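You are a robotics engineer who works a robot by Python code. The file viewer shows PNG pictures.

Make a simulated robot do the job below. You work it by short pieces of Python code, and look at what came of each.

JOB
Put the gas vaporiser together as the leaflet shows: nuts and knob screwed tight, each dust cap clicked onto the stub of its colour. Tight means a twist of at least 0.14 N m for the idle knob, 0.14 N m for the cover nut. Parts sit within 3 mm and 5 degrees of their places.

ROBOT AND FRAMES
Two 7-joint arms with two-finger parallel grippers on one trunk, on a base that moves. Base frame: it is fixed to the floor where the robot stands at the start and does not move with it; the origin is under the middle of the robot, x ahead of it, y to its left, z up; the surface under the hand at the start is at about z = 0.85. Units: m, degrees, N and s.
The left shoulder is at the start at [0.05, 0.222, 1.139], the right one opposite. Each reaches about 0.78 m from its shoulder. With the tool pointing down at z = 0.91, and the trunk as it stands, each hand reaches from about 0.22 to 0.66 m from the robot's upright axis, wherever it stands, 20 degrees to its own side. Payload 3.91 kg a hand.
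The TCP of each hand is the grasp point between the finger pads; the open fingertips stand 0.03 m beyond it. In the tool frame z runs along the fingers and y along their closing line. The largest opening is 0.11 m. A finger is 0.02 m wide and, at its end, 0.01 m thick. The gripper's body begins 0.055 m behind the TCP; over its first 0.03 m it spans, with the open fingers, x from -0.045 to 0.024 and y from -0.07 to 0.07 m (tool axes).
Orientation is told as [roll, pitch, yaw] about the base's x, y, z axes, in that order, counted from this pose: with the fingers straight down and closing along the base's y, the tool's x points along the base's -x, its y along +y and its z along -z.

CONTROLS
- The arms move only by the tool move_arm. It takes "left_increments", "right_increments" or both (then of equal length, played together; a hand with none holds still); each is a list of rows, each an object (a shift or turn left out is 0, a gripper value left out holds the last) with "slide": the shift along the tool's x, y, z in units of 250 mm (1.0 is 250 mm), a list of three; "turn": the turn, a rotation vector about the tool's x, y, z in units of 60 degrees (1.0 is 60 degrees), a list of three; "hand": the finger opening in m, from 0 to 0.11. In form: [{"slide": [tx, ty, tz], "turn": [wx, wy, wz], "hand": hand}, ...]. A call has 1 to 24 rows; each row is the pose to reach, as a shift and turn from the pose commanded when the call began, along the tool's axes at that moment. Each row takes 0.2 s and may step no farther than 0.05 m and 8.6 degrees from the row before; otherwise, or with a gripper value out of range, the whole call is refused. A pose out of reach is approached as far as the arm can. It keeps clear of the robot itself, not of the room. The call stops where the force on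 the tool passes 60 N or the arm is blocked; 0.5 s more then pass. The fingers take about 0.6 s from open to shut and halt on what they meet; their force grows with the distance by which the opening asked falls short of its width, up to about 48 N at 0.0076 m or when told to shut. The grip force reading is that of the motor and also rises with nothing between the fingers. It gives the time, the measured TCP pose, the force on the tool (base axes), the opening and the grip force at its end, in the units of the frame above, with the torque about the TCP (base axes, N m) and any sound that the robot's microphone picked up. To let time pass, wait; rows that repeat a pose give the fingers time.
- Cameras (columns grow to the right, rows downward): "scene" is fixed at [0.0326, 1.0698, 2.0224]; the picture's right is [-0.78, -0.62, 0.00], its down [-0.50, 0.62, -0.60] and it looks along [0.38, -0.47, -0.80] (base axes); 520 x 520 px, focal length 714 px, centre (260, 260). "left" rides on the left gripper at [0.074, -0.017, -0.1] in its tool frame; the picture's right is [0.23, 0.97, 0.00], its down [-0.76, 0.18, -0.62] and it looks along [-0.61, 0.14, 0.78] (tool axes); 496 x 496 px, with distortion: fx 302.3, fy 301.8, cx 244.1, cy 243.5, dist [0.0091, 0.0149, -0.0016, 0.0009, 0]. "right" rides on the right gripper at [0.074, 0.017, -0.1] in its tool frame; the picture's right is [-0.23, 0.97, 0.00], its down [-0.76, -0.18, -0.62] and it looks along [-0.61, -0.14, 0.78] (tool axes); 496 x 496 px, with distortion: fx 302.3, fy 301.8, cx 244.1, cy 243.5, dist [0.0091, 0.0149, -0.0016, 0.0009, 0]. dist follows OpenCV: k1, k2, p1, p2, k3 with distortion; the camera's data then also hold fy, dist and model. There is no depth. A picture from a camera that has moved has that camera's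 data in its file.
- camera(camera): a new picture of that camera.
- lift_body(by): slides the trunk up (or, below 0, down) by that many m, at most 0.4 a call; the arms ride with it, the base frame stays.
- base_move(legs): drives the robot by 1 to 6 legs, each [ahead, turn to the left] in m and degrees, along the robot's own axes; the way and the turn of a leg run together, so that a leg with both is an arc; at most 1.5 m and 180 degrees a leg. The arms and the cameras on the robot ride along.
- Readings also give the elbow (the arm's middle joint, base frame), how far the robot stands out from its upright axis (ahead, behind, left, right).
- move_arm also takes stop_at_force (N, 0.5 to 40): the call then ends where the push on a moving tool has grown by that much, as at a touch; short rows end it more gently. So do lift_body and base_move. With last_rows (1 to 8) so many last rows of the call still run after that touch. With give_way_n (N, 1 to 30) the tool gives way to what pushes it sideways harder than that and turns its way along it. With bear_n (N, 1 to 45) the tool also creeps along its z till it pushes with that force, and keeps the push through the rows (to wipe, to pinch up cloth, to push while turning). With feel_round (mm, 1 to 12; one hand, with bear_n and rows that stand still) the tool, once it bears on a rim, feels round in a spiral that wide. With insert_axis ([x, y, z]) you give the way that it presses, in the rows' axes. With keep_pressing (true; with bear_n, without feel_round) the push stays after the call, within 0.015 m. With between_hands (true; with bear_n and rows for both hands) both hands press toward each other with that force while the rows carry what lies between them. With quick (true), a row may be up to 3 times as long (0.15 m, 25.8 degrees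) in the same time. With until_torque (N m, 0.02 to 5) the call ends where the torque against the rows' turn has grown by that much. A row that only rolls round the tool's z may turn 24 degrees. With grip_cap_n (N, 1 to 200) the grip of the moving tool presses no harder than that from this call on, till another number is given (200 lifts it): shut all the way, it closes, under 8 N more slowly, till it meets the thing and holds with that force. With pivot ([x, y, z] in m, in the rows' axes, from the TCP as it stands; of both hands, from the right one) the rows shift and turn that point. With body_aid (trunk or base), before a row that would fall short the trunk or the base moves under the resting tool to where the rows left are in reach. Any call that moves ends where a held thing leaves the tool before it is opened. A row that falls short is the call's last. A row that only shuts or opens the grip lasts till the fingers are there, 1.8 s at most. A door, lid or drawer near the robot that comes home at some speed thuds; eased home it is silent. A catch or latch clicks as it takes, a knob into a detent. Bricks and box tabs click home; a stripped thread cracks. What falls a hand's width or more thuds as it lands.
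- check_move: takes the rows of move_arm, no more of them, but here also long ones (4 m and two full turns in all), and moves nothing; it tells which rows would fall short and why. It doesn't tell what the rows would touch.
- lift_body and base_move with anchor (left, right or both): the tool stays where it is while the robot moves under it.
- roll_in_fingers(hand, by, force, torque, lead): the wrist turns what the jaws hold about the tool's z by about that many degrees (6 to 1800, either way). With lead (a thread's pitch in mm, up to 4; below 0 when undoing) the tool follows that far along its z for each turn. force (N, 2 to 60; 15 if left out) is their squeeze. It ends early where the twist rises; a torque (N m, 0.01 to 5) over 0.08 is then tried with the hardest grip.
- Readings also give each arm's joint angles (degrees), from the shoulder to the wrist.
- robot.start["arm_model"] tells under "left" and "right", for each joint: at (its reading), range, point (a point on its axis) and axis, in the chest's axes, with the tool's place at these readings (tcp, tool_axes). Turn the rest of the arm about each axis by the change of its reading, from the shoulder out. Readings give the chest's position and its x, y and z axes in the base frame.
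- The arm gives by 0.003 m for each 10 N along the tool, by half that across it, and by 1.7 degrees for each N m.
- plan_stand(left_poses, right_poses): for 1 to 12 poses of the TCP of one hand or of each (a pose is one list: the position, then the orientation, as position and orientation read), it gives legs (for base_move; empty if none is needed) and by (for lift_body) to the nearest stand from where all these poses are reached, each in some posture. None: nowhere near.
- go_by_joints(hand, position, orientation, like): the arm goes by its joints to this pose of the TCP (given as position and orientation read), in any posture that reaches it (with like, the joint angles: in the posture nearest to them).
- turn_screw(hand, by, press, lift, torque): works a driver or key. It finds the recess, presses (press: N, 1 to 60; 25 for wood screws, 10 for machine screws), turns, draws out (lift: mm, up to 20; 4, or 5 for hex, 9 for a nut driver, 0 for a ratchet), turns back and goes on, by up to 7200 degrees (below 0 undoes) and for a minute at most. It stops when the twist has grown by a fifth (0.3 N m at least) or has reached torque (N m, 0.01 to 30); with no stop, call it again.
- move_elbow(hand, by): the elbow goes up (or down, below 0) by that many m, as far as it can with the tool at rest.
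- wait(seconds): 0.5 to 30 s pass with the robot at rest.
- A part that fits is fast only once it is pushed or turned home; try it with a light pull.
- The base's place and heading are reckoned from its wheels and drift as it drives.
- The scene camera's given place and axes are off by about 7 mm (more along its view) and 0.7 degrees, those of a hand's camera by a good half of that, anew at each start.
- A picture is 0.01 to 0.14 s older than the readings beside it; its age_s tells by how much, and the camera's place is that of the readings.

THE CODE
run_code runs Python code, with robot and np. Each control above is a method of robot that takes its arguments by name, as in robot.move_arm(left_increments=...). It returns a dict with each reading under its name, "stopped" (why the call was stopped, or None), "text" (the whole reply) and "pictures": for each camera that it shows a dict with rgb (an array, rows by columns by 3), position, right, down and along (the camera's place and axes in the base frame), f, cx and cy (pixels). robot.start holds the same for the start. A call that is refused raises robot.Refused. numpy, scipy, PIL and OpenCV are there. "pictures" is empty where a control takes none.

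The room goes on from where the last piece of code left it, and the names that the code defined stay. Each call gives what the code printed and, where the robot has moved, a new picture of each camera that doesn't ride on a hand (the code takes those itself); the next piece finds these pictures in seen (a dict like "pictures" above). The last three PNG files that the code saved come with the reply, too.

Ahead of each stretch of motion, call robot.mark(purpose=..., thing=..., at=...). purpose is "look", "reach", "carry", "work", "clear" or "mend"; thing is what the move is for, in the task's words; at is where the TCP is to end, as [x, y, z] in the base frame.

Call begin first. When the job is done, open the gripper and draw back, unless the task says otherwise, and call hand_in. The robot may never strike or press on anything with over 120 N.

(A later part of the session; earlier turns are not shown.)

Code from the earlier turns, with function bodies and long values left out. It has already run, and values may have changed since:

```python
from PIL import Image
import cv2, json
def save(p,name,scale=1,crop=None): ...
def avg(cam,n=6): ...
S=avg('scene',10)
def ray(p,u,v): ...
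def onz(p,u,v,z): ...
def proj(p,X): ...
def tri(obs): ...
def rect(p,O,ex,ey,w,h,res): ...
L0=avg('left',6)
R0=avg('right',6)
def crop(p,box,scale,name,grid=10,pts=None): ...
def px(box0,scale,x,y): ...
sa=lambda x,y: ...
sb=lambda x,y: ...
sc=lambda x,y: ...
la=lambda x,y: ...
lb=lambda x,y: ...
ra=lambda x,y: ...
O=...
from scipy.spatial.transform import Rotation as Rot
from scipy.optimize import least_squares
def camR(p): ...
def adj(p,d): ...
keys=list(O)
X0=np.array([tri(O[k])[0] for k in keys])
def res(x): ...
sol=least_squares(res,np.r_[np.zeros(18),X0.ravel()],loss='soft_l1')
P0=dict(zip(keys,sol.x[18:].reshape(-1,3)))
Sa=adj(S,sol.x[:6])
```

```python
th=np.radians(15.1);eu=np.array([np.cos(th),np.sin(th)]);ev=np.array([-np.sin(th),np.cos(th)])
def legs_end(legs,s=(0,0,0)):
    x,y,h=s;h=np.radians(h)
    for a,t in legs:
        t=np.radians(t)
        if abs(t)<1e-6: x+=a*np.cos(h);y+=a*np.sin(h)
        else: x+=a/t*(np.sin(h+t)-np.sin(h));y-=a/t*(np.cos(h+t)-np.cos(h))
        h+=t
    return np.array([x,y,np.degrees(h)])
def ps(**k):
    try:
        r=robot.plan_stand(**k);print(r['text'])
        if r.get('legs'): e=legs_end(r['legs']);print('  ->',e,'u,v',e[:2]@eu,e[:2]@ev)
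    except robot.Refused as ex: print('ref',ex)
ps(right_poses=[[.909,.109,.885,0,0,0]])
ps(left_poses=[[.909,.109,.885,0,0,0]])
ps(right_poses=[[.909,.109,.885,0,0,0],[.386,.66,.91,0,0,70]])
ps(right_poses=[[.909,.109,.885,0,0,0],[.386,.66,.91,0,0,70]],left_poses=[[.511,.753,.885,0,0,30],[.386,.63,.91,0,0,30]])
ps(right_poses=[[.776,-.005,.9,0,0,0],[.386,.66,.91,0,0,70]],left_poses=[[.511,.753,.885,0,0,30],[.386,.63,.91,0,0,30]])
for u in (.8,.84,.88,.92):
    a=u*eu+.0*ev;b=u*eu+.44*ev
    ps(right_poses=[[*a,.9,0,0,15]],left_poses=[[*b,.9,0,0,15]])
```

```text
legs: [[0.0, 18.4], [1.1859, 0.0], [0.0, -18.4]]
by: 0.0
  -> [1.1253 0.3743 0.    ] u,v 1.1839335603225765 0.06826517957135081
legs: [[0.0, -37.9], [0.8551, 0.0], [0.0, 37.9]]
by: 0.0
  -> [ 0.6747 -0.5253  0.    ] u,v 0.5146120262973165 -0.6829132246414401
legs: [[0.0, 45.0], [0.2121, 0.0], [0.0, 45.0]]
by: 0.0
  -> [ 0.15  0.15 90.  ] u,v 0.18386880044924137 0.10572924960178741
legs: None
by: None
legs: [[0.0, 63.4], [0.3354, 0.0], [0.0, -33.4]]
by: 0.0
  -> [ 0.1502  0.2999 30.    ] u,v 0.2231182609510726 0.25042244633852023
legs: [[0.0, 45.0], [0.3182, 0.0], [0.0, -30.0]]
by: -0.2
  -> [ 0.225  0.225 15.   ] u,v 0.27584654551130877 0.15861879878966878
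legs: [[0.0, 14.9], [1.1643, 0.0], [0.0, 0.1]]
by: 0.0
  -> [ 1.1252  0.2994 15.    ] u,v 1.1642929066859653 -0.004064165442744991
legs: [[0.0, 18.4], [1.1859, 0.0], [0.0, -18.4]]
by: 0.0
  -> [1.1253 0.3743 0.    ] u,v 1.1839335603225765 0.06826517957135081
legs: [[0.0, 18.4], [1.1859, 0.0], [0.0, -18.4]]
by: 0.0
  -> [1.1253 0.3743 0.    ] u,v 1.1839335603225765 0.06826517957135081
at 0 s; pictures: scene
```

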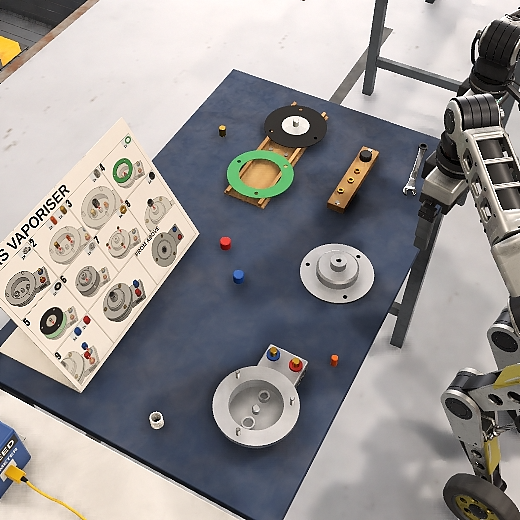

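```python
AM=robot.start['arm_model']
RD=np.diag([-1.,1,-1])
def rpy2R(o): return Rot.from_euler('xyz',o,degrees=True).as_matrix()@RD
def R2rpy(R): return Rot.from_matrix(R@RD).as_euler('xyz',degrees=True)
def rod(a,t):
    K=np.array([[0,-a[2],a[1]],[a[2],0,-a[0]],[-a[1],a[0],0]]);return np.eye(3)+np.sin(t)*K+(1-np.cos(t))*K@K
AMn={h:{k:np.array(v,float) for k,v in AM[h].items()} for h in AM}
for h in AMn: AMn[h]['axis']/=np.linalg.norm(AMn[h]['axis'],axis=1)[:,None]
def fk(h,q):
    m=AMn[h];R=np.eye(3);t=np.zeros(3);pts=[];axs=[]
    for i in range(7):
        p=m['point'][i];a=m['axis'][i];pts.append(R@p+t);axs.append(R@a)
        Ri=rod(a,np.radians(q[i]-m['at'][i]));t=t+R@(p-Ri@p);R=R@Ri
    return R@m['tcp']+t,R@m['tool_axes'].T,np.array(pts),np.array(axs)
def ik(h,p,R,q0,it=60,marg=3):
    q=np.array(q0,float);rg=AMn[h]['range']
    for _ in range(it):
        pc,Rc,pts,axs=fk(h,q)
        e=np.r_[p-pc,.2*Rot.from_matrix(R@Rc.T).as_rotvec()]
        if np.linalg.norm(e)<2e-4: break
        J=np.vstack([np.cross(axs,pc-pts).T,.2*axs.T])
        for k in range(3):
            dq=np.degrees(J.T@np.linalg.solve(J@J.T+1e-4*np.eye(6),e))
            bad=((q<=rg[:,0]+marg+1e-6)&(dq<0))|((q>=rg[:,1]-marg-1e-6)&(dq>0))
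            if not bad.any(): break
            J[:,bad]=0
        dq*=min(1,15/max(np.abs(dq).max(),1e-9));q=np.clip(q+dq,rg[:,0]+marg,rg[:,1]-marg)
    return q,np.linalg.norm(e)
def tochest(st,p,R,cz=1.139):
    Rz=rod([0,0,1],np.radians(st[2]));return Rz.T@(np.array(p)-[st[0],st[1],cz]),Rz.T@R
tg={'right':dict(brass=([.909,.109,.885],0),dia=([.776,-.005,.9],0),gask=([.69,.17,.89],90),nut=([.571,.102,.895],0),knob=([.587,-.02,.895],-20),body=([.386,.632,.91],90),bodyhi=([.386,.632,1.0],90),stud2=([.375,.694,.93],90),red=([.679,.37,.88],30)),
'left':dict(orange=([.338,.46,.885],10),spring=([.511,.753,.885],40),body=([.386,.632,.91],30),cover=([.454,.282,.905],0),blue=([.602,.42,.88],0),red=([.679,.37,.88],0))}
qn={'left':[30,40,-30,80,-30,60,0],'right':[30,40,-30,80,100,-70,0]}
for st in [(.15,.225,45),(.15,.3,45),(.15,.26,50),(.14,.27,55)]:
    print(st,np.array(st[:2])@eu)
    for h in tg:
        for k,(p,y) in tg[h].items():
            pc,Rc=tochest(st,p,rpy2R([0,0,y]))
            q,e=ik(h,pc,Rc,AM[h]['at'],100)
            w=pc+[0,0,.19]-AMn[h]['point'][1]
            print('  ',h,k,'d=%.3f err=%.4f'%(np.linalg.norm(w),e),q.round(0))
ps(right_poses=[[.909,.109,.885,0,-15,-10],[.386,.66,.91,0,0,70]],left_poses=[[.511,.753,.885,0,0,30],[.386,.63,.91,0,0,30]])
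ps(right_poses=[[.909,.109,.885,0,-8,-10],[.386,.66,.91,0,0,70]],left_poses=[[.386,.63,.91,0,0,30]])
ps(right_poses=[[.909,.109,.885,0,0,-10],[.386,.66,.91,0,0,70]],left_poses=[[.386,.63,.91,0,0,30]])
```

```text
(0.15, 0.225, 45) 0.20343440907647964
   right brass d=0.570 err=0.0002 [ 76.  61. -78.  36.  87. -84.  19.]
   right dia d=0.450 err=0.0000 [ 73. 102. -86.  88.  94. -77.  31.]
   right gask d=0.359 err=0.0002 [ 65.  89. -77. 113.  85. -80. -21.]
   right nut d=0.235 err=0.0000 [ 70. 112. -89. 141.  81. -73.  75.]
   right knob d=0.279 err=0.0000 [ 78. 133. -98. 131.  85. -72.  63.]
   right body d=0.532 err=0.0000 [ 84. -12. -89.  58.  84. -89.  25.]
   right bodyhi d=0.533 err=0.0000 [ 93. -12. -83.  57.  89. -97.  25.]
   right stud2 d=0.592 err=0.0287 [ 90. -20. -96.  40.  94. -82.  18.]
   right red d=0.435 err=0.0001 [ 76.  52. -83.  92.  81. -86.  55.]
   left orange d=0.319 err=0.0790 [ -63.  144.   53.  135.  -89.   48. -123.]
   left spring d=0.591 err=0.1439 [ -63.  144.   45.   92.  -69.   41. -142.]
   left body d=0.419 err=0.0450 [ -63.  144.   50.  108.  -75.   55. -134.]
   left cover d=0.449 err=0.2315 [ -63.  144.   65.  141.  -93.   36. -118.]
   left blue d=0.578 err=0.2679 [ -63.  144.   57.  119.  -76.   31. -152.]
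   left red d=0.656 err=0.3442 [ -63.  144.   59.  120.  -77.   27. -150.]
(0.15, 0.3, 45) 0.22297224722467823
   right brass d=0.574 err=0.0000 [ 75.  67. -79.  32.  89. -84.   9.]
   right dia d=0.473 err=0.0000 [ 77. 107. -91.  80.  96. -77.  18.]
   right gask d=0.353 err=0.0000 [ 64. 101. -79. 114.  88. -74. -32.]
   right nut d=0.247 err=0.0000 [ 72. 128. -95. 138.  83. -69.  56.]
   right knob d=0.319 err=0.0000 [  85.  142. -101.  122.   86.  -76.   45.]
   right body d=0.458 err=0.0000 [ 83.   3. -89.  85.  83. -90.  38.]
   right bodyhi d=0.459 err=0.0000 [ 91.   2. -81.  85.  90. -99.  38.]
   right stud2 d=0.517 err=0.0000 [ 86. -10. -88.  64.  85. -91.  29.]
   right red d=0.393 err=0.0000 [ 73.  66. -82. 104.  82. -84.  53.]
   left orange d=0.318 err=0.1182 [ -63.  144.   56.  141.  -90.   44. -116.]
   left spring d=0.552 err=0.1411 [ -63.  144.   48.  100.  -73.   41. -132.]
   left body d=0.386 err=0.0611 [ -63.  144.   54.  119.  -80.   53. -121.]
   left cover d=0.477 err=0.2785 [ -63.  144.   67.  141.  -94.   33. -112.]
   left blue d=0.582 err=0.2997 [ -63.  144.   60.  125.  -81.   29. -143.]
   left red d=0.666 err=0.3770 [ -63.  144.   61.  124.  -78.   25. -145.]
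(0.15, 0.26, 50) 0.21255206687897232
   right brass d=0.562 err=0.0002 [ 73.  74. -81.  41.  92. -82.  16.]
   right dia d=0.456 err=0.0000 [ 78. 112. -93.  86.  95. -76.  23.]
   right gask d=0.343 err=0.0000 [ 64. 104. -80. 116.  88. -73. -27.]
   right nut d=0.231 err=0.0014 [ 73. 129. -96. 141.  82. -70.  62.]
   right knob d=0.298 err=0.0001 [ 64. 144. -99. 127.  93. -58.  50.]
   right body d=0.479 err=0.0000 [ 83.   3. -88.  78.  83. -90.  36.]
   right bodyhi d=0.480 err=0.0000 [ 91.   2. -82.  78.  89. -99.  36.]
   right stud2 d=0.539 err=0.0000 [ 86. -11. -88.  54.  85. -90.  25.]
   right red d=0.397 err=0.0000 [ 73.  67. -82. 103.  82. -84.  56.]
   left orange d=0.333 err=0.1140 [ -63.  144.   55.  138.  -90.   44. -124.]
   left spring d=0.592 err=0.1737 [ -63.  144.   48.   97.  -67.   37. -145.]
   left body d=0.422 err=0.0776 [ -63.  144.   54.  114.  -78.   51. -131.]
   left cover d=0.472 err=0.2702 [ -63.  144.   68.  141.  -95.   36. -116.]
   left blue d=0.594 err=0.3081 [ -63.  144.   60.  124.  -81.   28. -149.]
   left red d=0.674 err=0.3856 [ -63.  144.   62.  125.  -80.   24. -148.]
(0.14, 0.27, 55) 0.20550238565660658
   right brass d=0.567 err=0.0000 [ 74.  81. -86.  38.  98. -80.  12.]
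   right dia d=0.468 err=0.0000 [ 85. 118. -98.  82.  94. -78.  18.]
   right gask d=0.345 err=0.0000 [ 65. 113. -85. 116.  91. -69. -31.]
   right nut d=0.241 err=0.0000 [  77.  140. -100.  139.   82.  -70.   55.]
   right knob d=0.316 err=0.0002 [  33.  144. -102.  123.  120.  -30.   31.]
   right body d=0.452 err=0.0000 [ 82.  12. -87.  87.  82. -91.  40.]
   right bodyhi d=0.453 err=0.0000 [  90.   12.  -80.   87.   89. -100.   40.]
   right stud2 d=0.511 err=0.0000 [ 85.   0. -87.  67.  84. -91.  31.]
   right red d=0.384 err=0.0000 [ 71.  77. -82. 106.  83. -82.  55.]
   left orange d=0.358 err=0.1422 [ -63.  144.   57.  139.  -90.   42. -128.]
   left spring d=0.615 err=0.2128 [ -63.  144.   51.  101.  -70.   34. -143.]
   left body d=0.445 err=0.1130 [ -63.  144.   56.  117.  -79.   47. -133.]
   left cover d=0.495 err=0.2989 [ -63.  144.   68.  141.  -96.   31. -120.]
   left blue d=0.619 err=0.3445 [ -63.  144.   61.  127.  -79.   27. -153.]
   left red d=0.699 err=0.4234 [ -63.  144.   63.  128.  -83.   23. -148.]
legs: [[0.0, 63.4], [0.3354, 0.0], [0.0, -33.4]]
by: -0.1
  -> [ 0.1502  0.2999 30.    ] u,v 0.2231182609510726 0.25042244633852023
legs: [[0.0, 56.3], [0.2704, 0.0], [0.0, 3.7]]
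by: -0.2
  -> [ 0.15   0.225 60.   ] u,v 0.20345299136540385 0.17810963001609117
legs: None
by: None
at 0 s; pictures: scene
```

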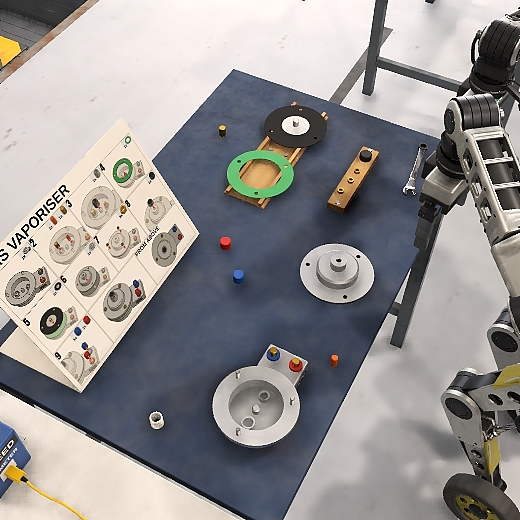

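```python
goal=np.array([.099,.335,36.])
f=lambda x:legs_end([[.03,x[0]],[x[1],0],[.05,goal[2]-x[0]]])[:2]-goal[:2]
x=least_squares(f,[78,.27]).x
legs=[[.03,float(x[0])],[float(x[1]),0],[.05,float(goal[2]-x[0])]];print(legs)
robot.mark(purpose='reach',thing='gas vaporiser parts on the table',at=[.146,.736,1.178])
ST=robot.base_move(legs=legs);print(ST['text'])
L1=avg('left',4);R1=avg('right',4);save(L1,'l.png',2);save(R1,'r.png',2)
```

```text
[[0.03, 79.40499509815929], [0.2808606505828456, 0], [0.05, -43.40499509815929]]
clock: 7.5
left_position: [0.1424, 0.7334, 1.1771]
left_orientation: [0.0, 0.0, 35.8]
left_wrist_force: [0.0, 0.3, -0.3]
left_moment: [0.02, 0.01, -0.02]
left_finger_gap: 0.11
left_finger_force: 0.1
left_joint angles: [4.7, 121.0, 30.2, 120.0, -45.1, 100.2, -138.4]
left_elbow: [-0.1404, 0.7476, 1.3042]
right_position: [0.3269, 0.5828, 1.1437]
right_orientation: [0.1, 0.0, 35.9]
right_wrist_force: [-0.4, -0.3, -0.2]
right_moment: [0.04, -0.02, -0.04]
right_finger_gap: 0.11
right_finger_force: 0.0
right_joint angles: [107.3, 0.1, -70.6, 87.6, 107.5, -109.2, 93.6]
right_elbow: [0.4841, 0.3623, 1.2356]
trunk travel left (down, up): [-0.381, 0.102]
robot x, y, heading: [0.0974, 0.3304, 35.9]
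stands out: [0.396, 0.293, 0.547, 0.293]
chest position: [0.0955, 0.3331, 1.1391]
chest axes: [[0.8107, 0.5854, 0.0003], [-0.5854, 0.8107, -0.0001], [-0.0003, -0.0001, 1.0]]
at 8 s; pictures: scene, l.png, r.png
```

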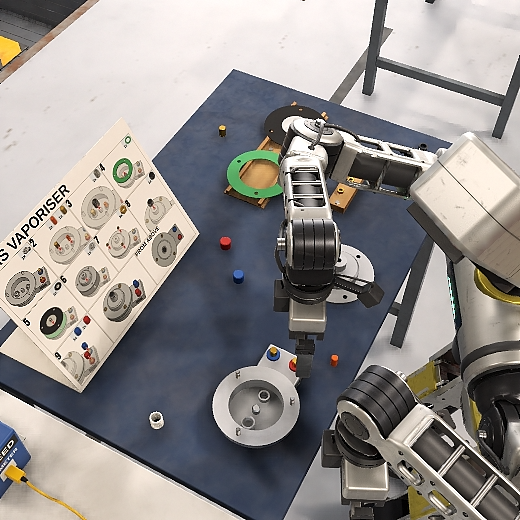

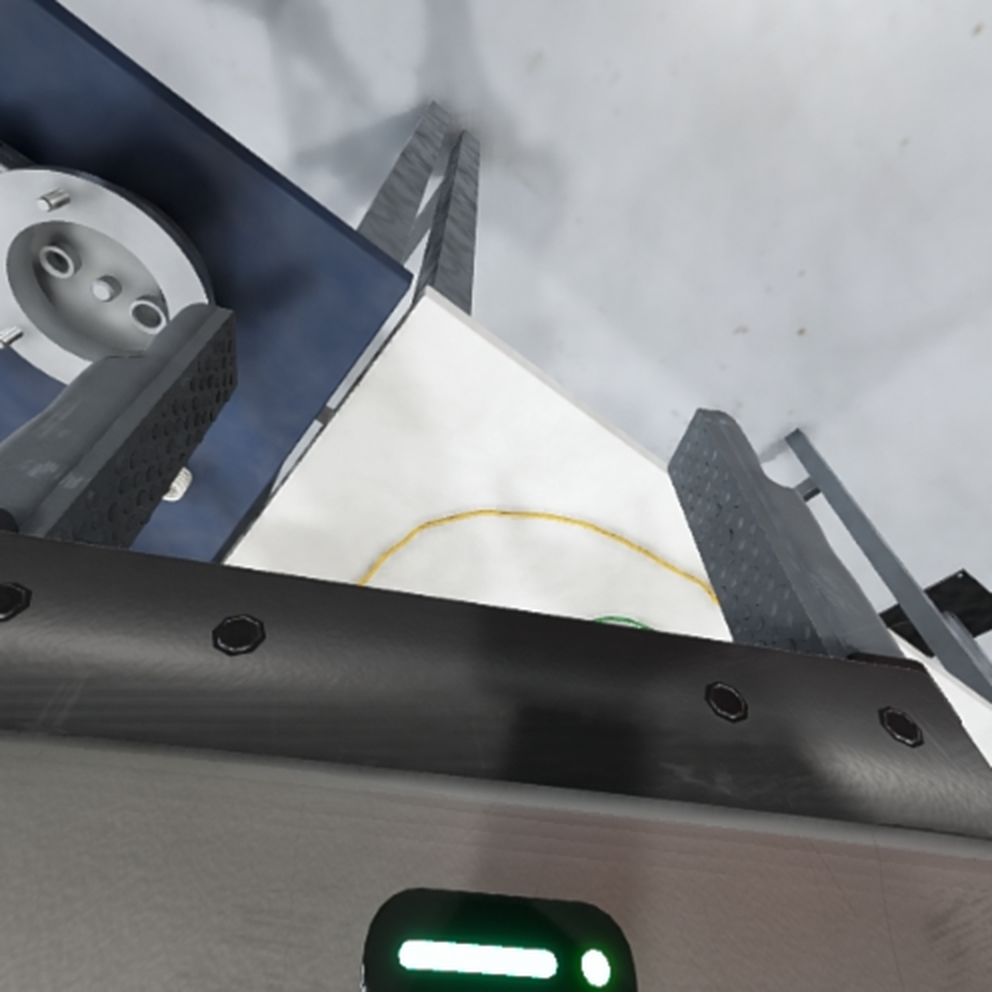

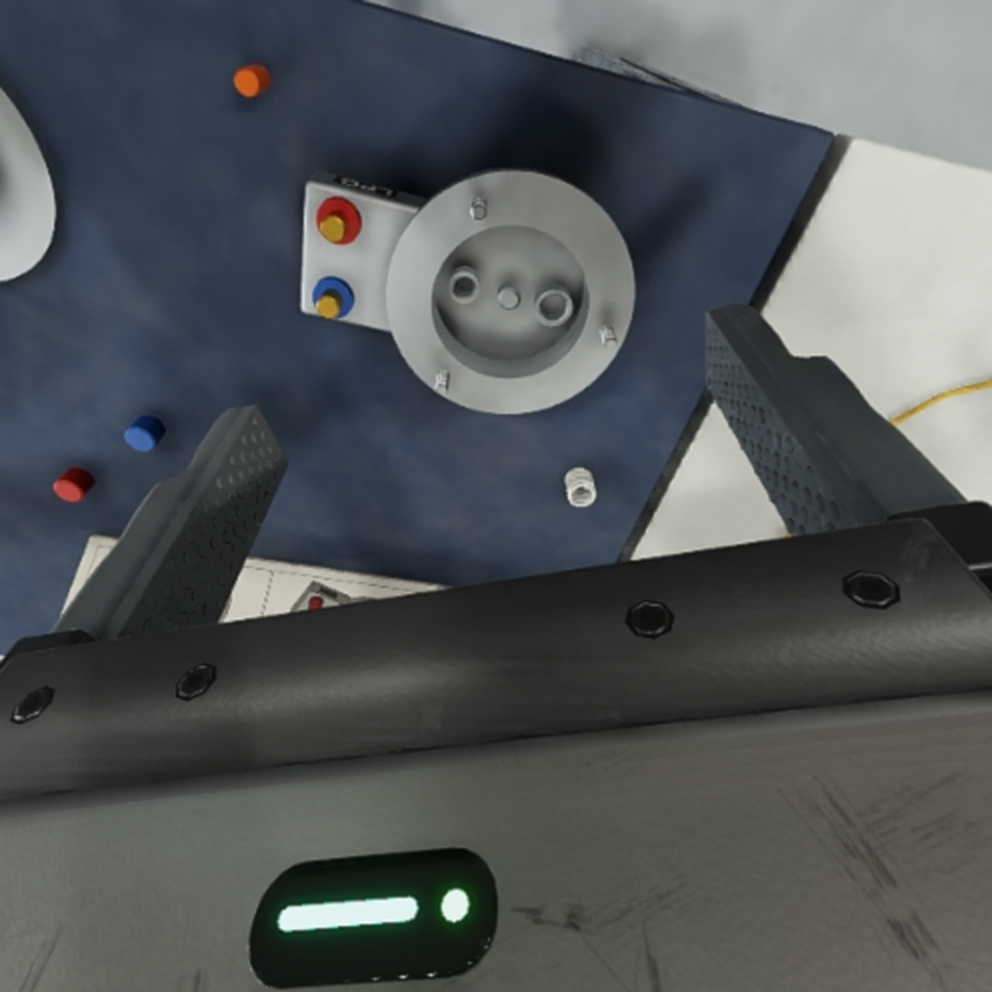

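```python
crop(R1,(105,20,325,260),5,'a.png')
crop(L1,(0,70,125,260),6,'b.png')
crop(R1,(10,190,110,270),8,'c.png')
print(robot.camera(camera='left')['text'])
CMD={h:(np.array(ST[h+'_position']),rpy2R([0,0,35.85])) for h in('left','right')}
def row(h,p,R,g=None):
    p0,R0_=CMD[h]
    d={'slide':(R0_.T@(np.array(p)-p0)/.25).tolist(),'turn':(np.degrees(Rot.from_matrix(R0_.T@R).as_rotvec())/60).tolist()}
    if g is not None: d['hand']=float(g)
    return d
def chk(h,poses):
    try:
        r=robot.check_move(**{h+'_increments':[row(h,p,rpy2R(o) if np.ndim(o)==1 else o) for p,o in poses]});print(r['text'])
    except robot.Refused as e: print('refused',e)
chk('right',[([.6,.35,1.05],[0,-10,15]),([.87,.115,.96],[0,-28,-7]),([.9,.11,.88],[0,-28,-7]),([.7,.35,1.0],[0,-28,35]),([.38,.65,.97],[0,-28,80]),([.38,.65,.9],[0,-28,80])])
chk('left',[([.3,.55,1.0],[0,0,20]),([.338,.46,.95],[0,0,10]),([.338,.46,.885],[0,0,10]),([.39,.6,.95],[0,0,10]),([.51,.753,.89],[0,0,10])])
```

```text
taken
every row is in reach
left hand would fall short: row 1, 2, 3, 4, 5 (row 1: the arm would meet the other arm; short by 0.121 m and 6.0 degrees; another posture of the arm reaches the last pose; with body_aid the robot looks for a place from which the rows are in reach)
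at 8 s; pictures: scene, a.png, b.png, c.png
```

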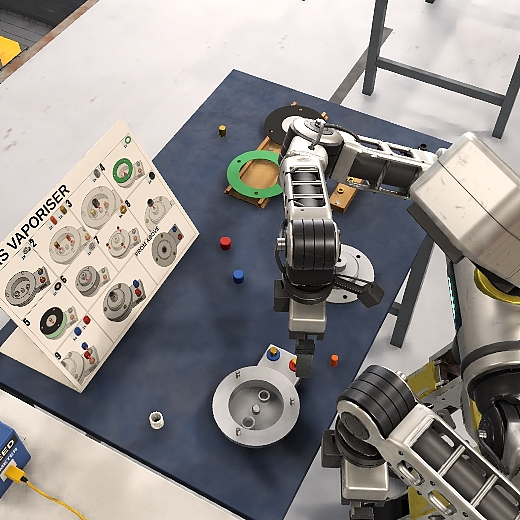

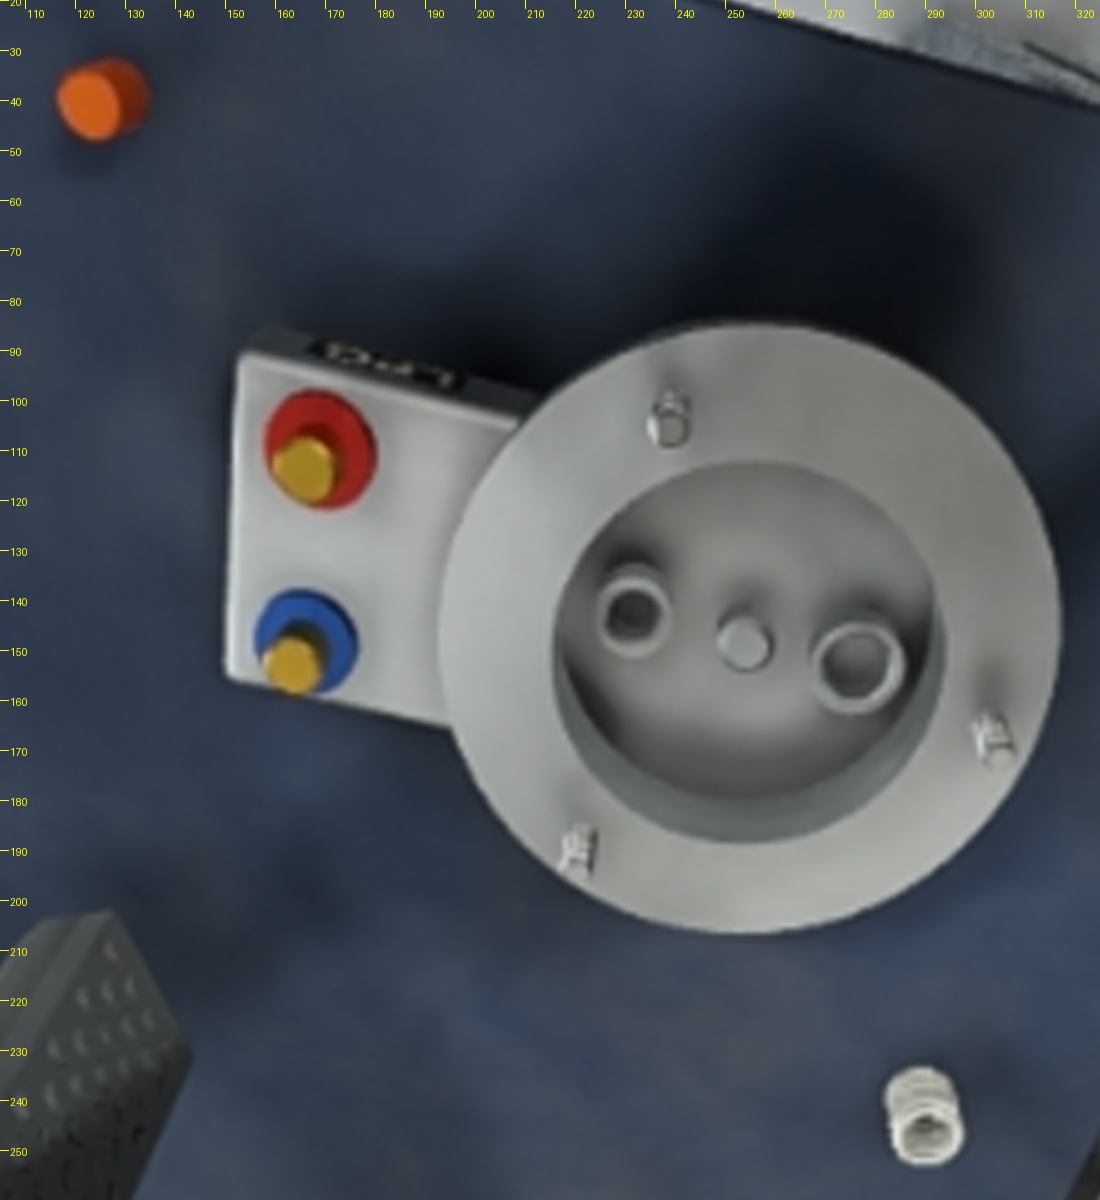

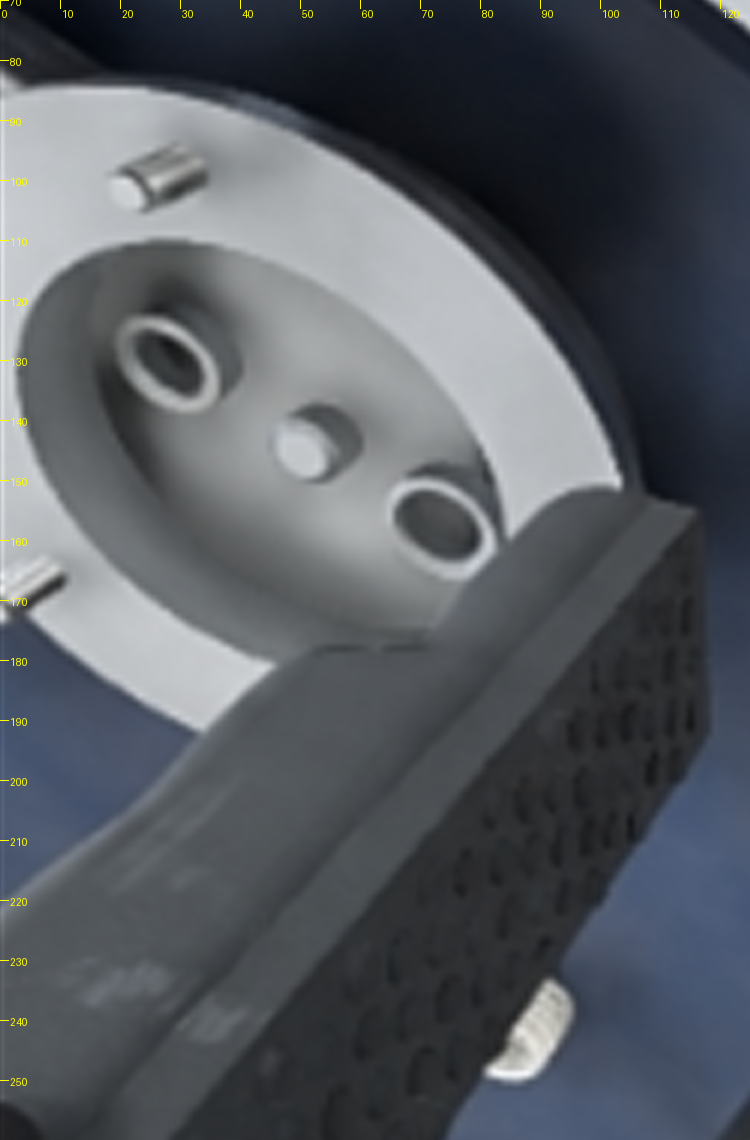

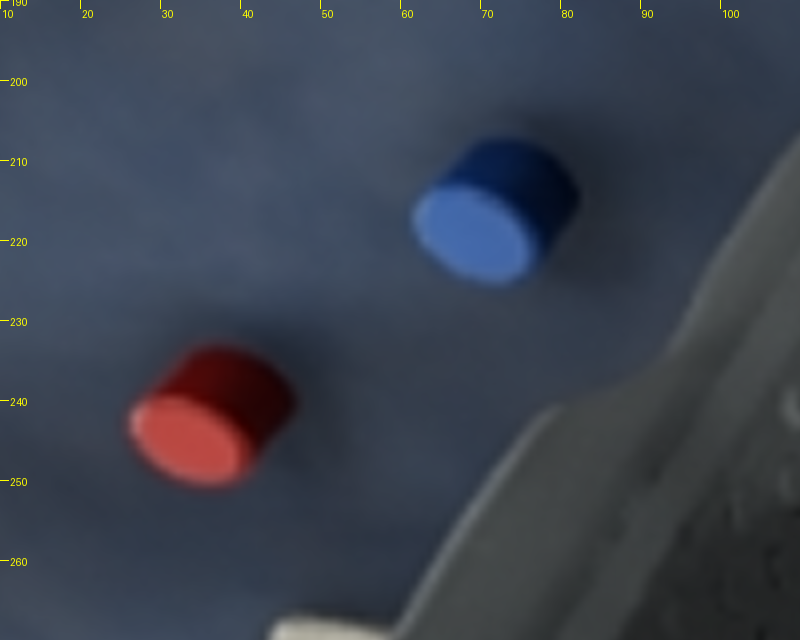

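```python
from scipy.sparse import lil_matrix
V={}   # views
def addview(n,p,cam,st=None,stand=1):
    V[n]=dict(p=p,cam=cam,st=st,stand=stand)
addview('S',S,'scene',None,0);addview('L0',L0,'left',robot.start,0);addview('R0',R0,'right',robot.start,0);addview('L1',L1,'left',ST);addview('R1',R1,'right',ST)
for n in ('L0','L1','R0','R1'):
    v=V[n];h=v['cam'];Rt=rpy2R(v['st'][h+'_orientation']);print(n,Rt.T@(v['p']['position']-v['st'][h+'_position']),(Rt.T@camR(v['p'])).T.ravel())
def mount(s):
    a=np.radians(13.2)*s;b=np.arccos(.7815)
    r=np.array([np.sin(a),np.cos(a),0]);o=np.array([np.cos(a),-np.sin(a),0]);al=-o*np.sin(b)+np.array([0,0,np.cos(b)])
    return o*.0756+[0,0,-.1],np.array([r,np.cross(al,r),al]).T
MT={'left':mount(1),'right':mount(-1)};print(MT)
def toolcam(h,d=np.zeros(6)):
    q={k:v for k,v in (L0 if h=='left' else R0).items() if k!='rgb'}
    q['position']=MT[h][0];q['right'],q['down'],q['along']=MT[h][1].T
    return adj(q,d)
for h,pts in dict(left=[(116.5,155),(118.3,192),(349.5,203),(333,234)],right=[(352.5,156),(352.5,192),(127,202),(143.5,230)]).items():
    for u,v in pts: print(h,onz(toolcam(h),u,v,.03))
ims=[crop(R1,(95,185,165,255),8,None),crop(R1,(335,135,405,205),8,None),crop(L1,(70,135,140,205),8,None),crop(L1,(315,185,385,255),8,None)]
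def sheet(ims,name,cols=2):
    w=max(i.width for i in ims);h=max(i.height for i in ims);rows=(len(ims)+cols-1)//cols
    o=Image.new('RGB',(w*cols,h*rows))
    for k,i in enumerate(ims): o.paste(i,((k%cols)*w,(k//cols)*h))
    o.save(name)
sheet(ims,'a.png')
chk('right',[([.335,.46,.95],[0,0,100]),([.338,.46,.885],[0,0,100]),([.36,.52,.97],[0,0,100]),([.39,.6,.95],[0,0,100]),([.39,.6,.9],[0,0,100]),([.375,.694,.93],[0,0,100])])
```

```text
L0 [ 0.0731 -0.0182 -0.1002] [ 0.2282  0.9736 -0.0001 -0.7607  0.1781 -0.6242 -0.6077  0.1425  0.7813]
L1 [ 0.0724 -0.018  -0.1013] [ 0.2276  0.9738 -0.0021 -0.7627  0.1769 -0.6222 -0.6056  0.1432  0.7829]
R0 [ 0.0743  0.0188 -0.1005] [-0.2253  0.9743  0.0001 -0.7628 -0.1764 -0.6221 -0.6061 -0.1401  0.7829]
R1 [ 0.0738  0.0171 -0.1005] [-0.2268  0.9739  0.0005 -0.7618 -0.1772 -0.6231 -0.6068 -0.1419  0.7822]
{'left': (array([ 0.0736, -0.0173, -0.1   ]), array([[ 0.2284, -0.7609, -0.6074],
       [ 0.9736,  0.1785,  0.1425],
       [ 0.    , -0.6239,  0.7815]])), 'right': (array([ 0.0736,  0.0173, -0.1   ]), array([[-0.2284, -0.7609, -0.6074],
       [ 0.9736, -0.1785, -0.1425],
       [ 0.    , -0.6239,  0.7815]]))}
left [ 0.0086 -0.0603  0.03  ]
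left [-0.0103 -0.0601  0.03  ]
left [0.0095 0.0514 0.03  ]
left [-0.0102  0.0513  0.03  ]
right [0.0101 0.0519 0.03  ]
right [-0.0084  0.0518  0.03  ]
right [ 0.0114 -0.0569  0.03  ]
right [-0.0063 -0.0564  0.03  ]
every row is in reach
at 8 s; pictures: scene, a.png
```

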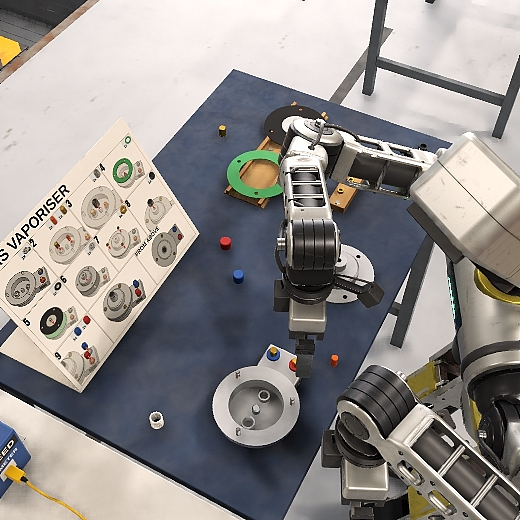

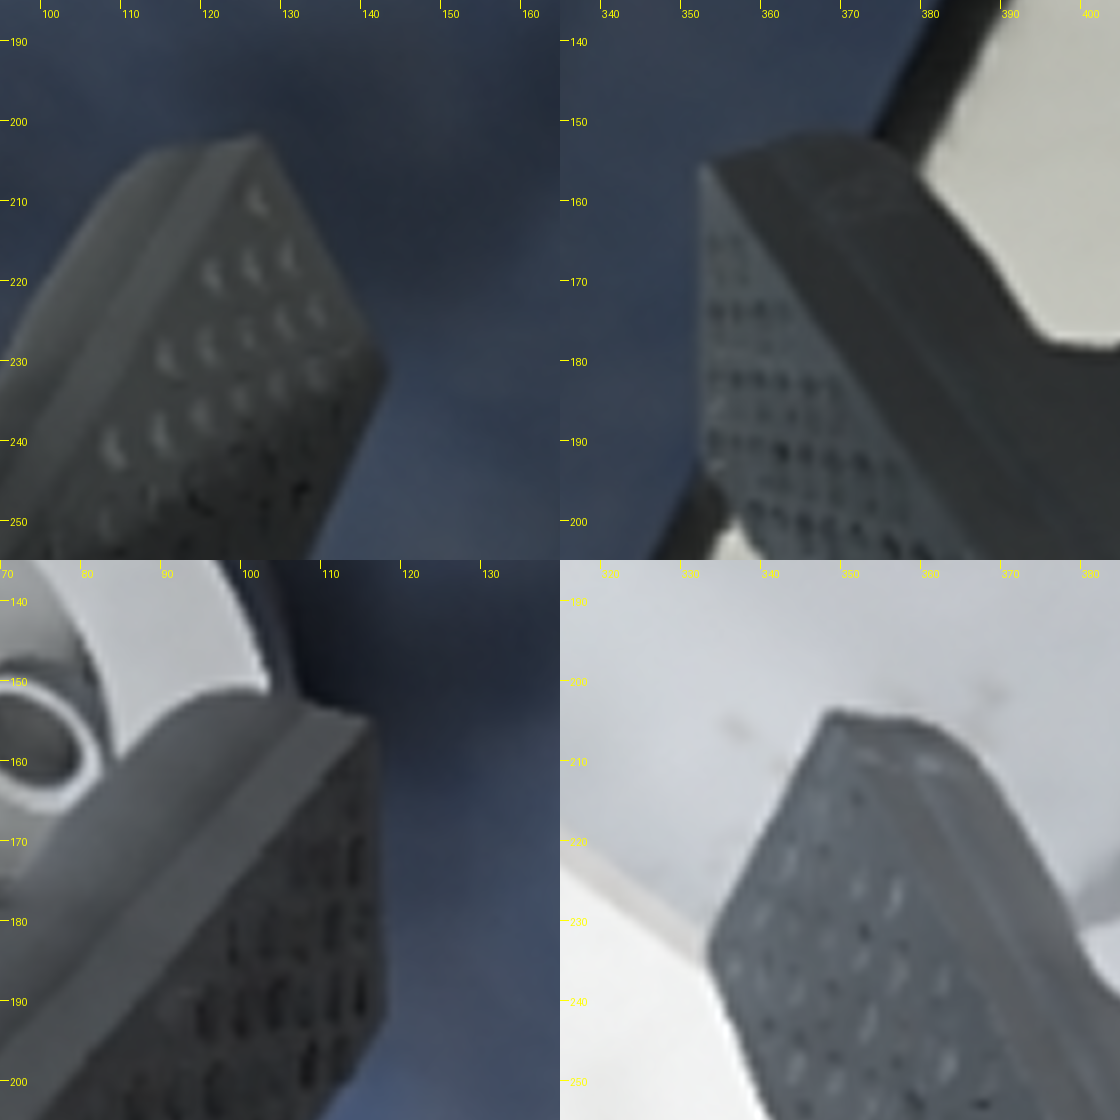

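```python
PAR={};PRI={};BLK={}
def par(n,val,sig=None):
    PAR[n]=np.atleast_1d(np.array(val,float))
    if sig is not None: PRI[n]=(PAR[n].copy(),np.ones(len(PAR[n]))*sig)
    elif n in PRI: del PRI[n]
def addview(n,p,cam,st=None,stand=1):
    v=dict(p=p,cam=cam,st=st,stand=stand);V[n]=v
    if cam=='scene':
        v['deps']=['c_scene'];return
    Rt1=rpy2R(st[cam+'_orientation']);t1=np.array(st[cam+'_position'])
    Rt2=camR(p)@MT[cam][1].T;t2=np.array(p['position'])-Rt2@MT[cam][0]
    v['R']=Rot.from_matrix([Rt1,Rt2]).mean().as_matrix();v['t']=(t1+t2)/2
    par('v_'+n,np.zeros(6),[.0004]*3+[.001]*3)
    v['deps']=['c_'+cam,'v_'+n]+(['drift%d'%stand] if stand!=1 else [])
def toolpose(n):
    v=V[n];d=PAR['v_'+n];t=v['t']+d[:3];R=Rot.from_rotvec(d[3:]).as_matrix()@v['R']
    if v['stand']!=1:
        e=PAR['drift%d'%v['stand']];Rz=rod([0,0,1],e[2]);t=Rz@t+[e[0],e[1],0];R=Rz@R
    return t,R
def cam(n):
    v=V[n]
    if v['cam']=='scene': return adj(v['p'],PAR['c_scene'])
    t,R=toolpose(n);q=dict(v['p']);m=MT[v['cam']];q['position']=t+R@m[0];q['right'],q['down'],q['along']=(R@m[1]).T
    return adj(q,PAR['c_'+v['cam']])
def rays(p,uv):
    uv=np.atleast_2d(np.array(uv,float))
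    if 'dist' in p:
        K=np.array([[p['f'],0,p['cx']],[0,p['fy'],p['cy']],[0,0,1]]);xy=cv2.undistortPoints(uv[:,None,:].copy(),K,np.array(p['dist'],float))[:,0]
    else: xy=(uv-[p['cx'],p['cy']])/p['f']
    return np.c_[xy,np.ones(len(xy))]@camR(p).T
def solve(it=6,only=None,verbose=False):
    global COV,IDX
    names=[n for n in PAR if only is None or n in only];IDX={};k=0
    for n in names: IDX[n]=np.arange(k,k+len(PAR[n]));k+=len(PAR[n])
    for _ in range(it):
        H=np.eye(k)*1.;g=np.zeros(k)
        for n in names:
            if n in PRI:
                m,s=PRI[n];H[IDX[n],IDX[n]]+=1/s**2;g[IDX[n]]+=(PAR[n]-m)/s**2
        for key,(deps,f,c) in BLK.items():
            deps=[n for n in dict.fromkeys(deps) if n in IDX]
            if not deps: continue
            r=f();J=[]
            for n in deps:
                for i in range(len(PAR[n])):
                    PAR[n][i]+=1e-6;J.append((f()-r)/1e-6);PAR[n][i]-=1e-6
            J=np.array(J);w=1/(1+(r/c)**2);ii=np.concatenate([IDX[n] for n in deps])
            H[np.ix_(ii,ii)]+=(J*w)@J.T;g[ii]+=(J*w)@r
        dx=-np.linalg.solve(H,g)
        for n in names: PAR[n]+=dx[IDX[n]]
        if np.abs(dx).max()<1e-5: break
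    COV=np.linalg.inv(H)
    if verbose:
        for key,(deps,f,c) in BLK.items():
            r=np.sqrt(np.mean(f()**2))/c*2.5
            if r>2: print('  bad',key,round(r,1))
def show(*ns):
    for n in ns: print(n,PAR[n],'+-',np.sqrt(np.diag(COV)[IDX[n]]) if n in IDX else '')
G={}  # geometry: name -> (deps, func giving xyz)
def pt(n,X):
    par(n,X,.05);G[n]=([n],lambda:PAR[n][:3])
def obs(vn,gn,u,v,sig=.4):
    BLK[(vn,gn)]=(V[vn]['deps']+G[gn][0],lambda f=G[gn][1]:(proj(cam(vn),f())[0]-[u,v])/sig,2.5)
par('c_scene',np.zeros(6),[.008,.008,.01,.012,.012,.012])
for h in('left','right'): par('c_'+h,np.zeros(6),[.0025,.0025,.003,.005,.005,.005])
par('drift0',np.zeros(3),[.008,.008,.015])
addview('S',S,'scene',None,0);addview('L0',L0,'left',robot.start,0);addview('R0',R0,'right',robot.start,0);addview('L1',L1,'left',ST);addview('R1',R1,'right',ST)
nm={id(S):'S',id(L0):'L0',id(R0):'R0'}
for k in O:
    pt(k,P0[k])
    for p,u,v in O[k]: obs(nm[id(p)],k,u,v,.8 if 'stud' in k else .4)
pt('red',P0['red']);obs('S','red',*sc(91,122)[1:]);obs('R1','red',*px((10,190),8,189,441));obs('R1','blue',*px((10,190),8,473,234))
pt('bstub',[.43,.53,.891]);obs('S','bstub',*sa(828,178)[1:])
for k,(x,y) in dict(orange=(89,104),rstub=(304,470),bstub=(292,666),post=(744,643),seatO=(632,616),seatB=(857,667),spring=(927,1135)).items(): obs('R1',k,*px((105,20),5,x,y))
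for k,(x,y) in dict(post=(302,450),seatO=(168,363),seatB=(443,526)).items(): obs('L1',k,*px((0,70),6,x,y))
pt('stud1t',[.338,.592,.905]);obs('R1','stud1t',*px((105,20),5,669,427));obs('L1','stud1t',*px((0,70),6,126,192));obs('L0','stud1t',*la(728,363)[1:],.7)
par('tip',[.0095,.03,.055],[.001,.0005,.0002])
for h,pts in dict(left=[(116.6,154.6,1,-1),(118.5,191.5,-1,-1),(348.6,203.4,1,1),(333.2,233.5,-1,1)],right=[(352.3,155.5,1,1),(352.2,192.5,-1,1),(127.4,201.6,1,-1),(143.7,230.8,-1,-1)]).items():
    a=np.array(pts)
    BLK[(h,'tips')]=(['c_'+h,'tip'],lambda a=a,h=h:((proj(toolcam(h,PAR['c_'+h]),np.c_[a[:,2]*PAR['tip'][0],a[:,3]*PAR['tip'][2],np.ones(4)*PAR['tip'][1]])-a[:,:2])/.5).ravel(),10)
solve(25,verbose=True)
show('c_scene','c_left','c_right','drift0','tip',*G)
```

```text
c_scene [ 0.0019 -0.0041  0.0074  0.0095  0.0058 -0.002 ] +- [0.0056 0.0053 0.0058 0.0039 0.0041 0.0036]
c_left [0.0042 0.0007 0.0022 0.0034 0.0006 0.0026] +- [0.0004 0.0005 0.0007 0.0029 0.0026 0.0016]
c_right [ 0.0031  0.0003 -0.0015 -0.005   0.0003 -0.0093] +- [0.0005 0.0006 0.0007 0.0035 0.0027 0.0016]
drift0 [-0.0021 -0.0051 -0.0052] +- [0.002  0.0027 0.0035]
tip [0.0094 0.03   0.055 ] +- [0.0001 0.0005 0.0002]
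covA [0.4407 0.2154 0.8526] +- [0.0018 0.0023 0.0028]
covB [0.4048 0.3171 0.8519] +- [0.0016 0.0018 0.0028]
covC [0.5107 0.2974 0.8524] +- [0.0021 0.0021 0.0028]
covT [0.4523 0.2764 0.8911] +- [0.0018 0.0021 0.0025]
blue [0.6005 0.4125 0.8638] +- [0.0026 0.0016 0.0026]
nut1 [0.568  0.0973 0.8709] +- [0.0026 0.0032 0.0032]
nut2 [0.5686 0.0574 0.8711] +- [0.0027 0.0035 0.0034]
nut3 [0.5743 0.0236 0.8703] +- [0.0028 0.0038 0.0036]
knob [ 0.5835 -0.0255  0.8776] +- [0.0031 0.0042 0.0039]
scr1 [0.5554 0.1291 0.8675] +- [0.0025 0.003  0.0031]
scr2 [ 0.5882 -0.0517  0.8694] +- [0.0032 0.0045 0.0041]
orange [0.3376 0.4529 0.8683] +- [0.0012 0.0011 0.0027]
rstub [0.3817 0.5138 0.8921] +- [0.0014 0.0009 0.0025]
post [0.3857 0.6234 0.8726] +- [0.0015 0.0008 0.0023]
seatB [0.3801 0.6527 0.8715] +- [0.0015 0.0009 0.0023]
seatO [0.3908 0.5951 0.8707] +- [0.0015 0.0008 0.0024]
spring [0.5107 0.7447 0.8696] +- [0.0022 0.0014 0.0023]
stud1 [0.3378 0.584  0.8883] +- [0.0015 0.0013 0.0028]
stud2 [0.3749 0.6858 0.8888] +- [0.0017 0.0015 0.0026]
stud3 [0.4435 0.6029 0.8895] +- [0.0021 0.0014 0.0028]
red [0.6753 0.3639 0.8658] +- [0.0035 0.0022 0.0033]
bstub [0.4269 0.5219 0.8927] +- [0.0019 0.001  0.0031]
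stud1t [0.3375 0.5837 0.9079] +- [0.0012 0.0007 0.0022]
at 8 s; pictures: none, as the robot has not moved
```

```python
from scipy.spatial.transform import Slerp
from scipy.ndimage import gaussian_filter1d
GAP={'left':.11,'right':.11}
def toR(o): return rpy2R(o) if np.ndim(o)==1 else np.array(o)
def brief(r,hs=('right',)):
    for h in hs:
        print(h,'t',r['clock'],'p',r[h+'_position'],'o',r[h+'_orientation'],'F',r[h+'_wrist_force'],'M',r[h+'_moment'],'gap',r[h+'_finger_gap'],'gf',r[h+'_finger_force'],'q',r[h+'_joint angles'],'cz',r['chest position'][2])
    ex=[l for l in r['text'].split('\n') if not any(l.startswith(k+':') for k in robot.start)]
    if ex or r['stopped']: print('  !!',r['stopped'],ex)
def dense(h,wps,smooth=.025):
    ps_=[CMD[h][0]]+[np.array(w[0],float) for w in wps];Rs=[CMD[h][1]]
    for w in wps: Rs.append(Rs[-1] if w[1] is None else toR(w[1]))
    s=[0]
    for i in range(len(wps)):
        s.append(s[-1]+max(np.linalg.norm(ps_[i+1]-ps_[i]),np.degrees(Rot.from_matrix(Rs[i].T@Rs[i+1]).magnitude())*.05/8.6,1e-5))
    ss=np.linspace(0,s[-1],400);P=np.array([np.interp(ss,s,np.array(ps_)[:,k]) for k in range(3)]).T
    if len(wps)>1:
        ext=np.vstack([2*P[0]-P[:0:-1],P,2*P[-1]-P[-2::-1]]);P=gaussian_filter1d(ext,min(smooth/2/s[-1]*400,90),axis=0)[399:799]
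    return s[-1],P,Slerp(s,Rot.from_matrix(Rs))(np.clip(ss,0,s[-1])).as_matrix()
def go(left=None,right=None,gl=None,gr=None,n=None,step=.036,smooth=.025,quiet=False,hold=0,ease=True,gfrac=(0,.7),**kw):
    global ST
    D={h:dense(h,w,smooth) for h,w in(('left',left),('right',right)) if w}
    Lm=max(d[0] for d in D.values())
    if n is None: n=int(np.ceil(Lm/step))+2
    w=np.ones(n)
    if ease and n>=4: w[0]=w[-1]=.35;w[1]=w[-2]=.75
    fr=np.cumsum(w)/w.sum();fr=np.r_[fr,np.ones(hold)];gs={'left':gl,'right':gr};g0=dict(GAP)
    for c in range(0,len(fr),24):
        a={}
        for h,(L,P,Rs) in D.items():
            rows=[]
            for f_ in fr[c:c+24]:
                i=int(round(f_*399));g=None
                if gs[h] is not None:
                    k=np.clip((f_-gfrac[0])/(gfrac[1]-gfrac[0]),0,1)
                    if abs(gs[h]-g0[h])<.03: k=float(k>0)
                    g=g0[h]+(gs[h]-g0[h])*k
                    if abs(g-gs[h])<.004: g=gs[h]
                rows.append(row(h,P[i],Rs[i],g))
            a[h+'_increments']=rows
        ST=robot.move_arm(**a,**kw)
        for h,(L,P,Rs) in D.items():
            CMD[h]=(P[i].copy(),Rs[i].copy())
            if gs[h] is not None: GAP[h]=gs[h]
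            if ST['stopped']: CMD[h]=(np.array(ST[h+'_position']),Rs[int(np.argmin(np.linalg.norm(P-ST[h+'_position'],axis=1)))])
        if ST['stopped']: break
    if not quiet or ST['stopped']: brief(ST,list(D))
    return ST
def grip(h,g,**kw):
    global ST
    ST=robot.move_arm(**{h+'_increments':[{'hand':g}]},**kw);GAP[h]=g;brief(ST,[h]);return ST
def mark(p,t,at): robot.mark(purpose=p,thing=t,at=[float(x) for x in at])
def snap(n,h,k=4,sv=True):
    p=avg(h,k);addview(n,p,h,ST)
    if sv: crop(p,(0,0,496,330),2.5,h[0]+'.png',20)
    return p
o=PAR['orange'];mark('reach','orange pin',o+[0,0,.02])
go(right=[(o+[0,0,.058],[0,0,101])],gr=.036)
snap('R2','right');
```

```text
right t 10.5 p [0.3373, 0.4534, 0.9267] o [0.0, 0.1, 101.3] F [-0.4, -0.2, -0.5] M [0.02, 0.01, 0.0] gap 0.036 gf 0.1 q [88.7, 23.9, -93.8, 130.5, 86.3, -87.6, 41.3] cz 1.1387
  !! None ["right joints allow a turn about the tool's z of: [130.0, -210.0]"]
at 11 s; pictures: scene, r.png
```

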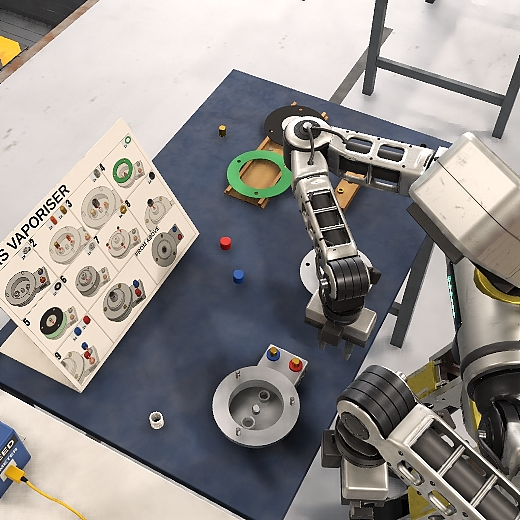

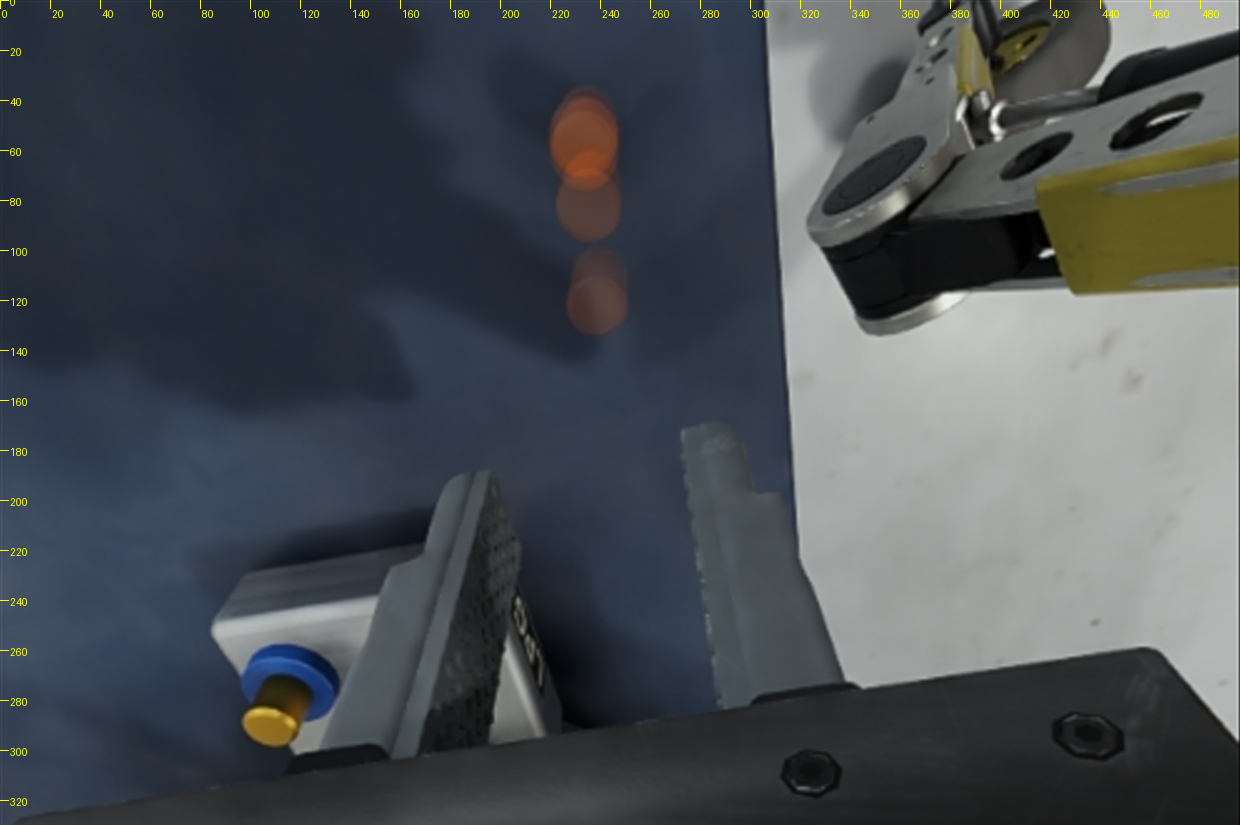

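```python
a=robot.camera(camera='right');print(a['text'])
p=snap('R2','right')
print(np.abs(p['rgb']-a['pictures']['right']['rgb']).max())
S1=avg('scene',3);crop(S1,(130,80,440,460),3,'a.png',20)
print(proj(cam('R2'),[PAR['orange'],PAR['bstub']]))
```

```text
taken
21.75
[[238.0002 171.1504]
 [104.8101 288.2784]]
at 11 s; pictures: r.png, a.png
```

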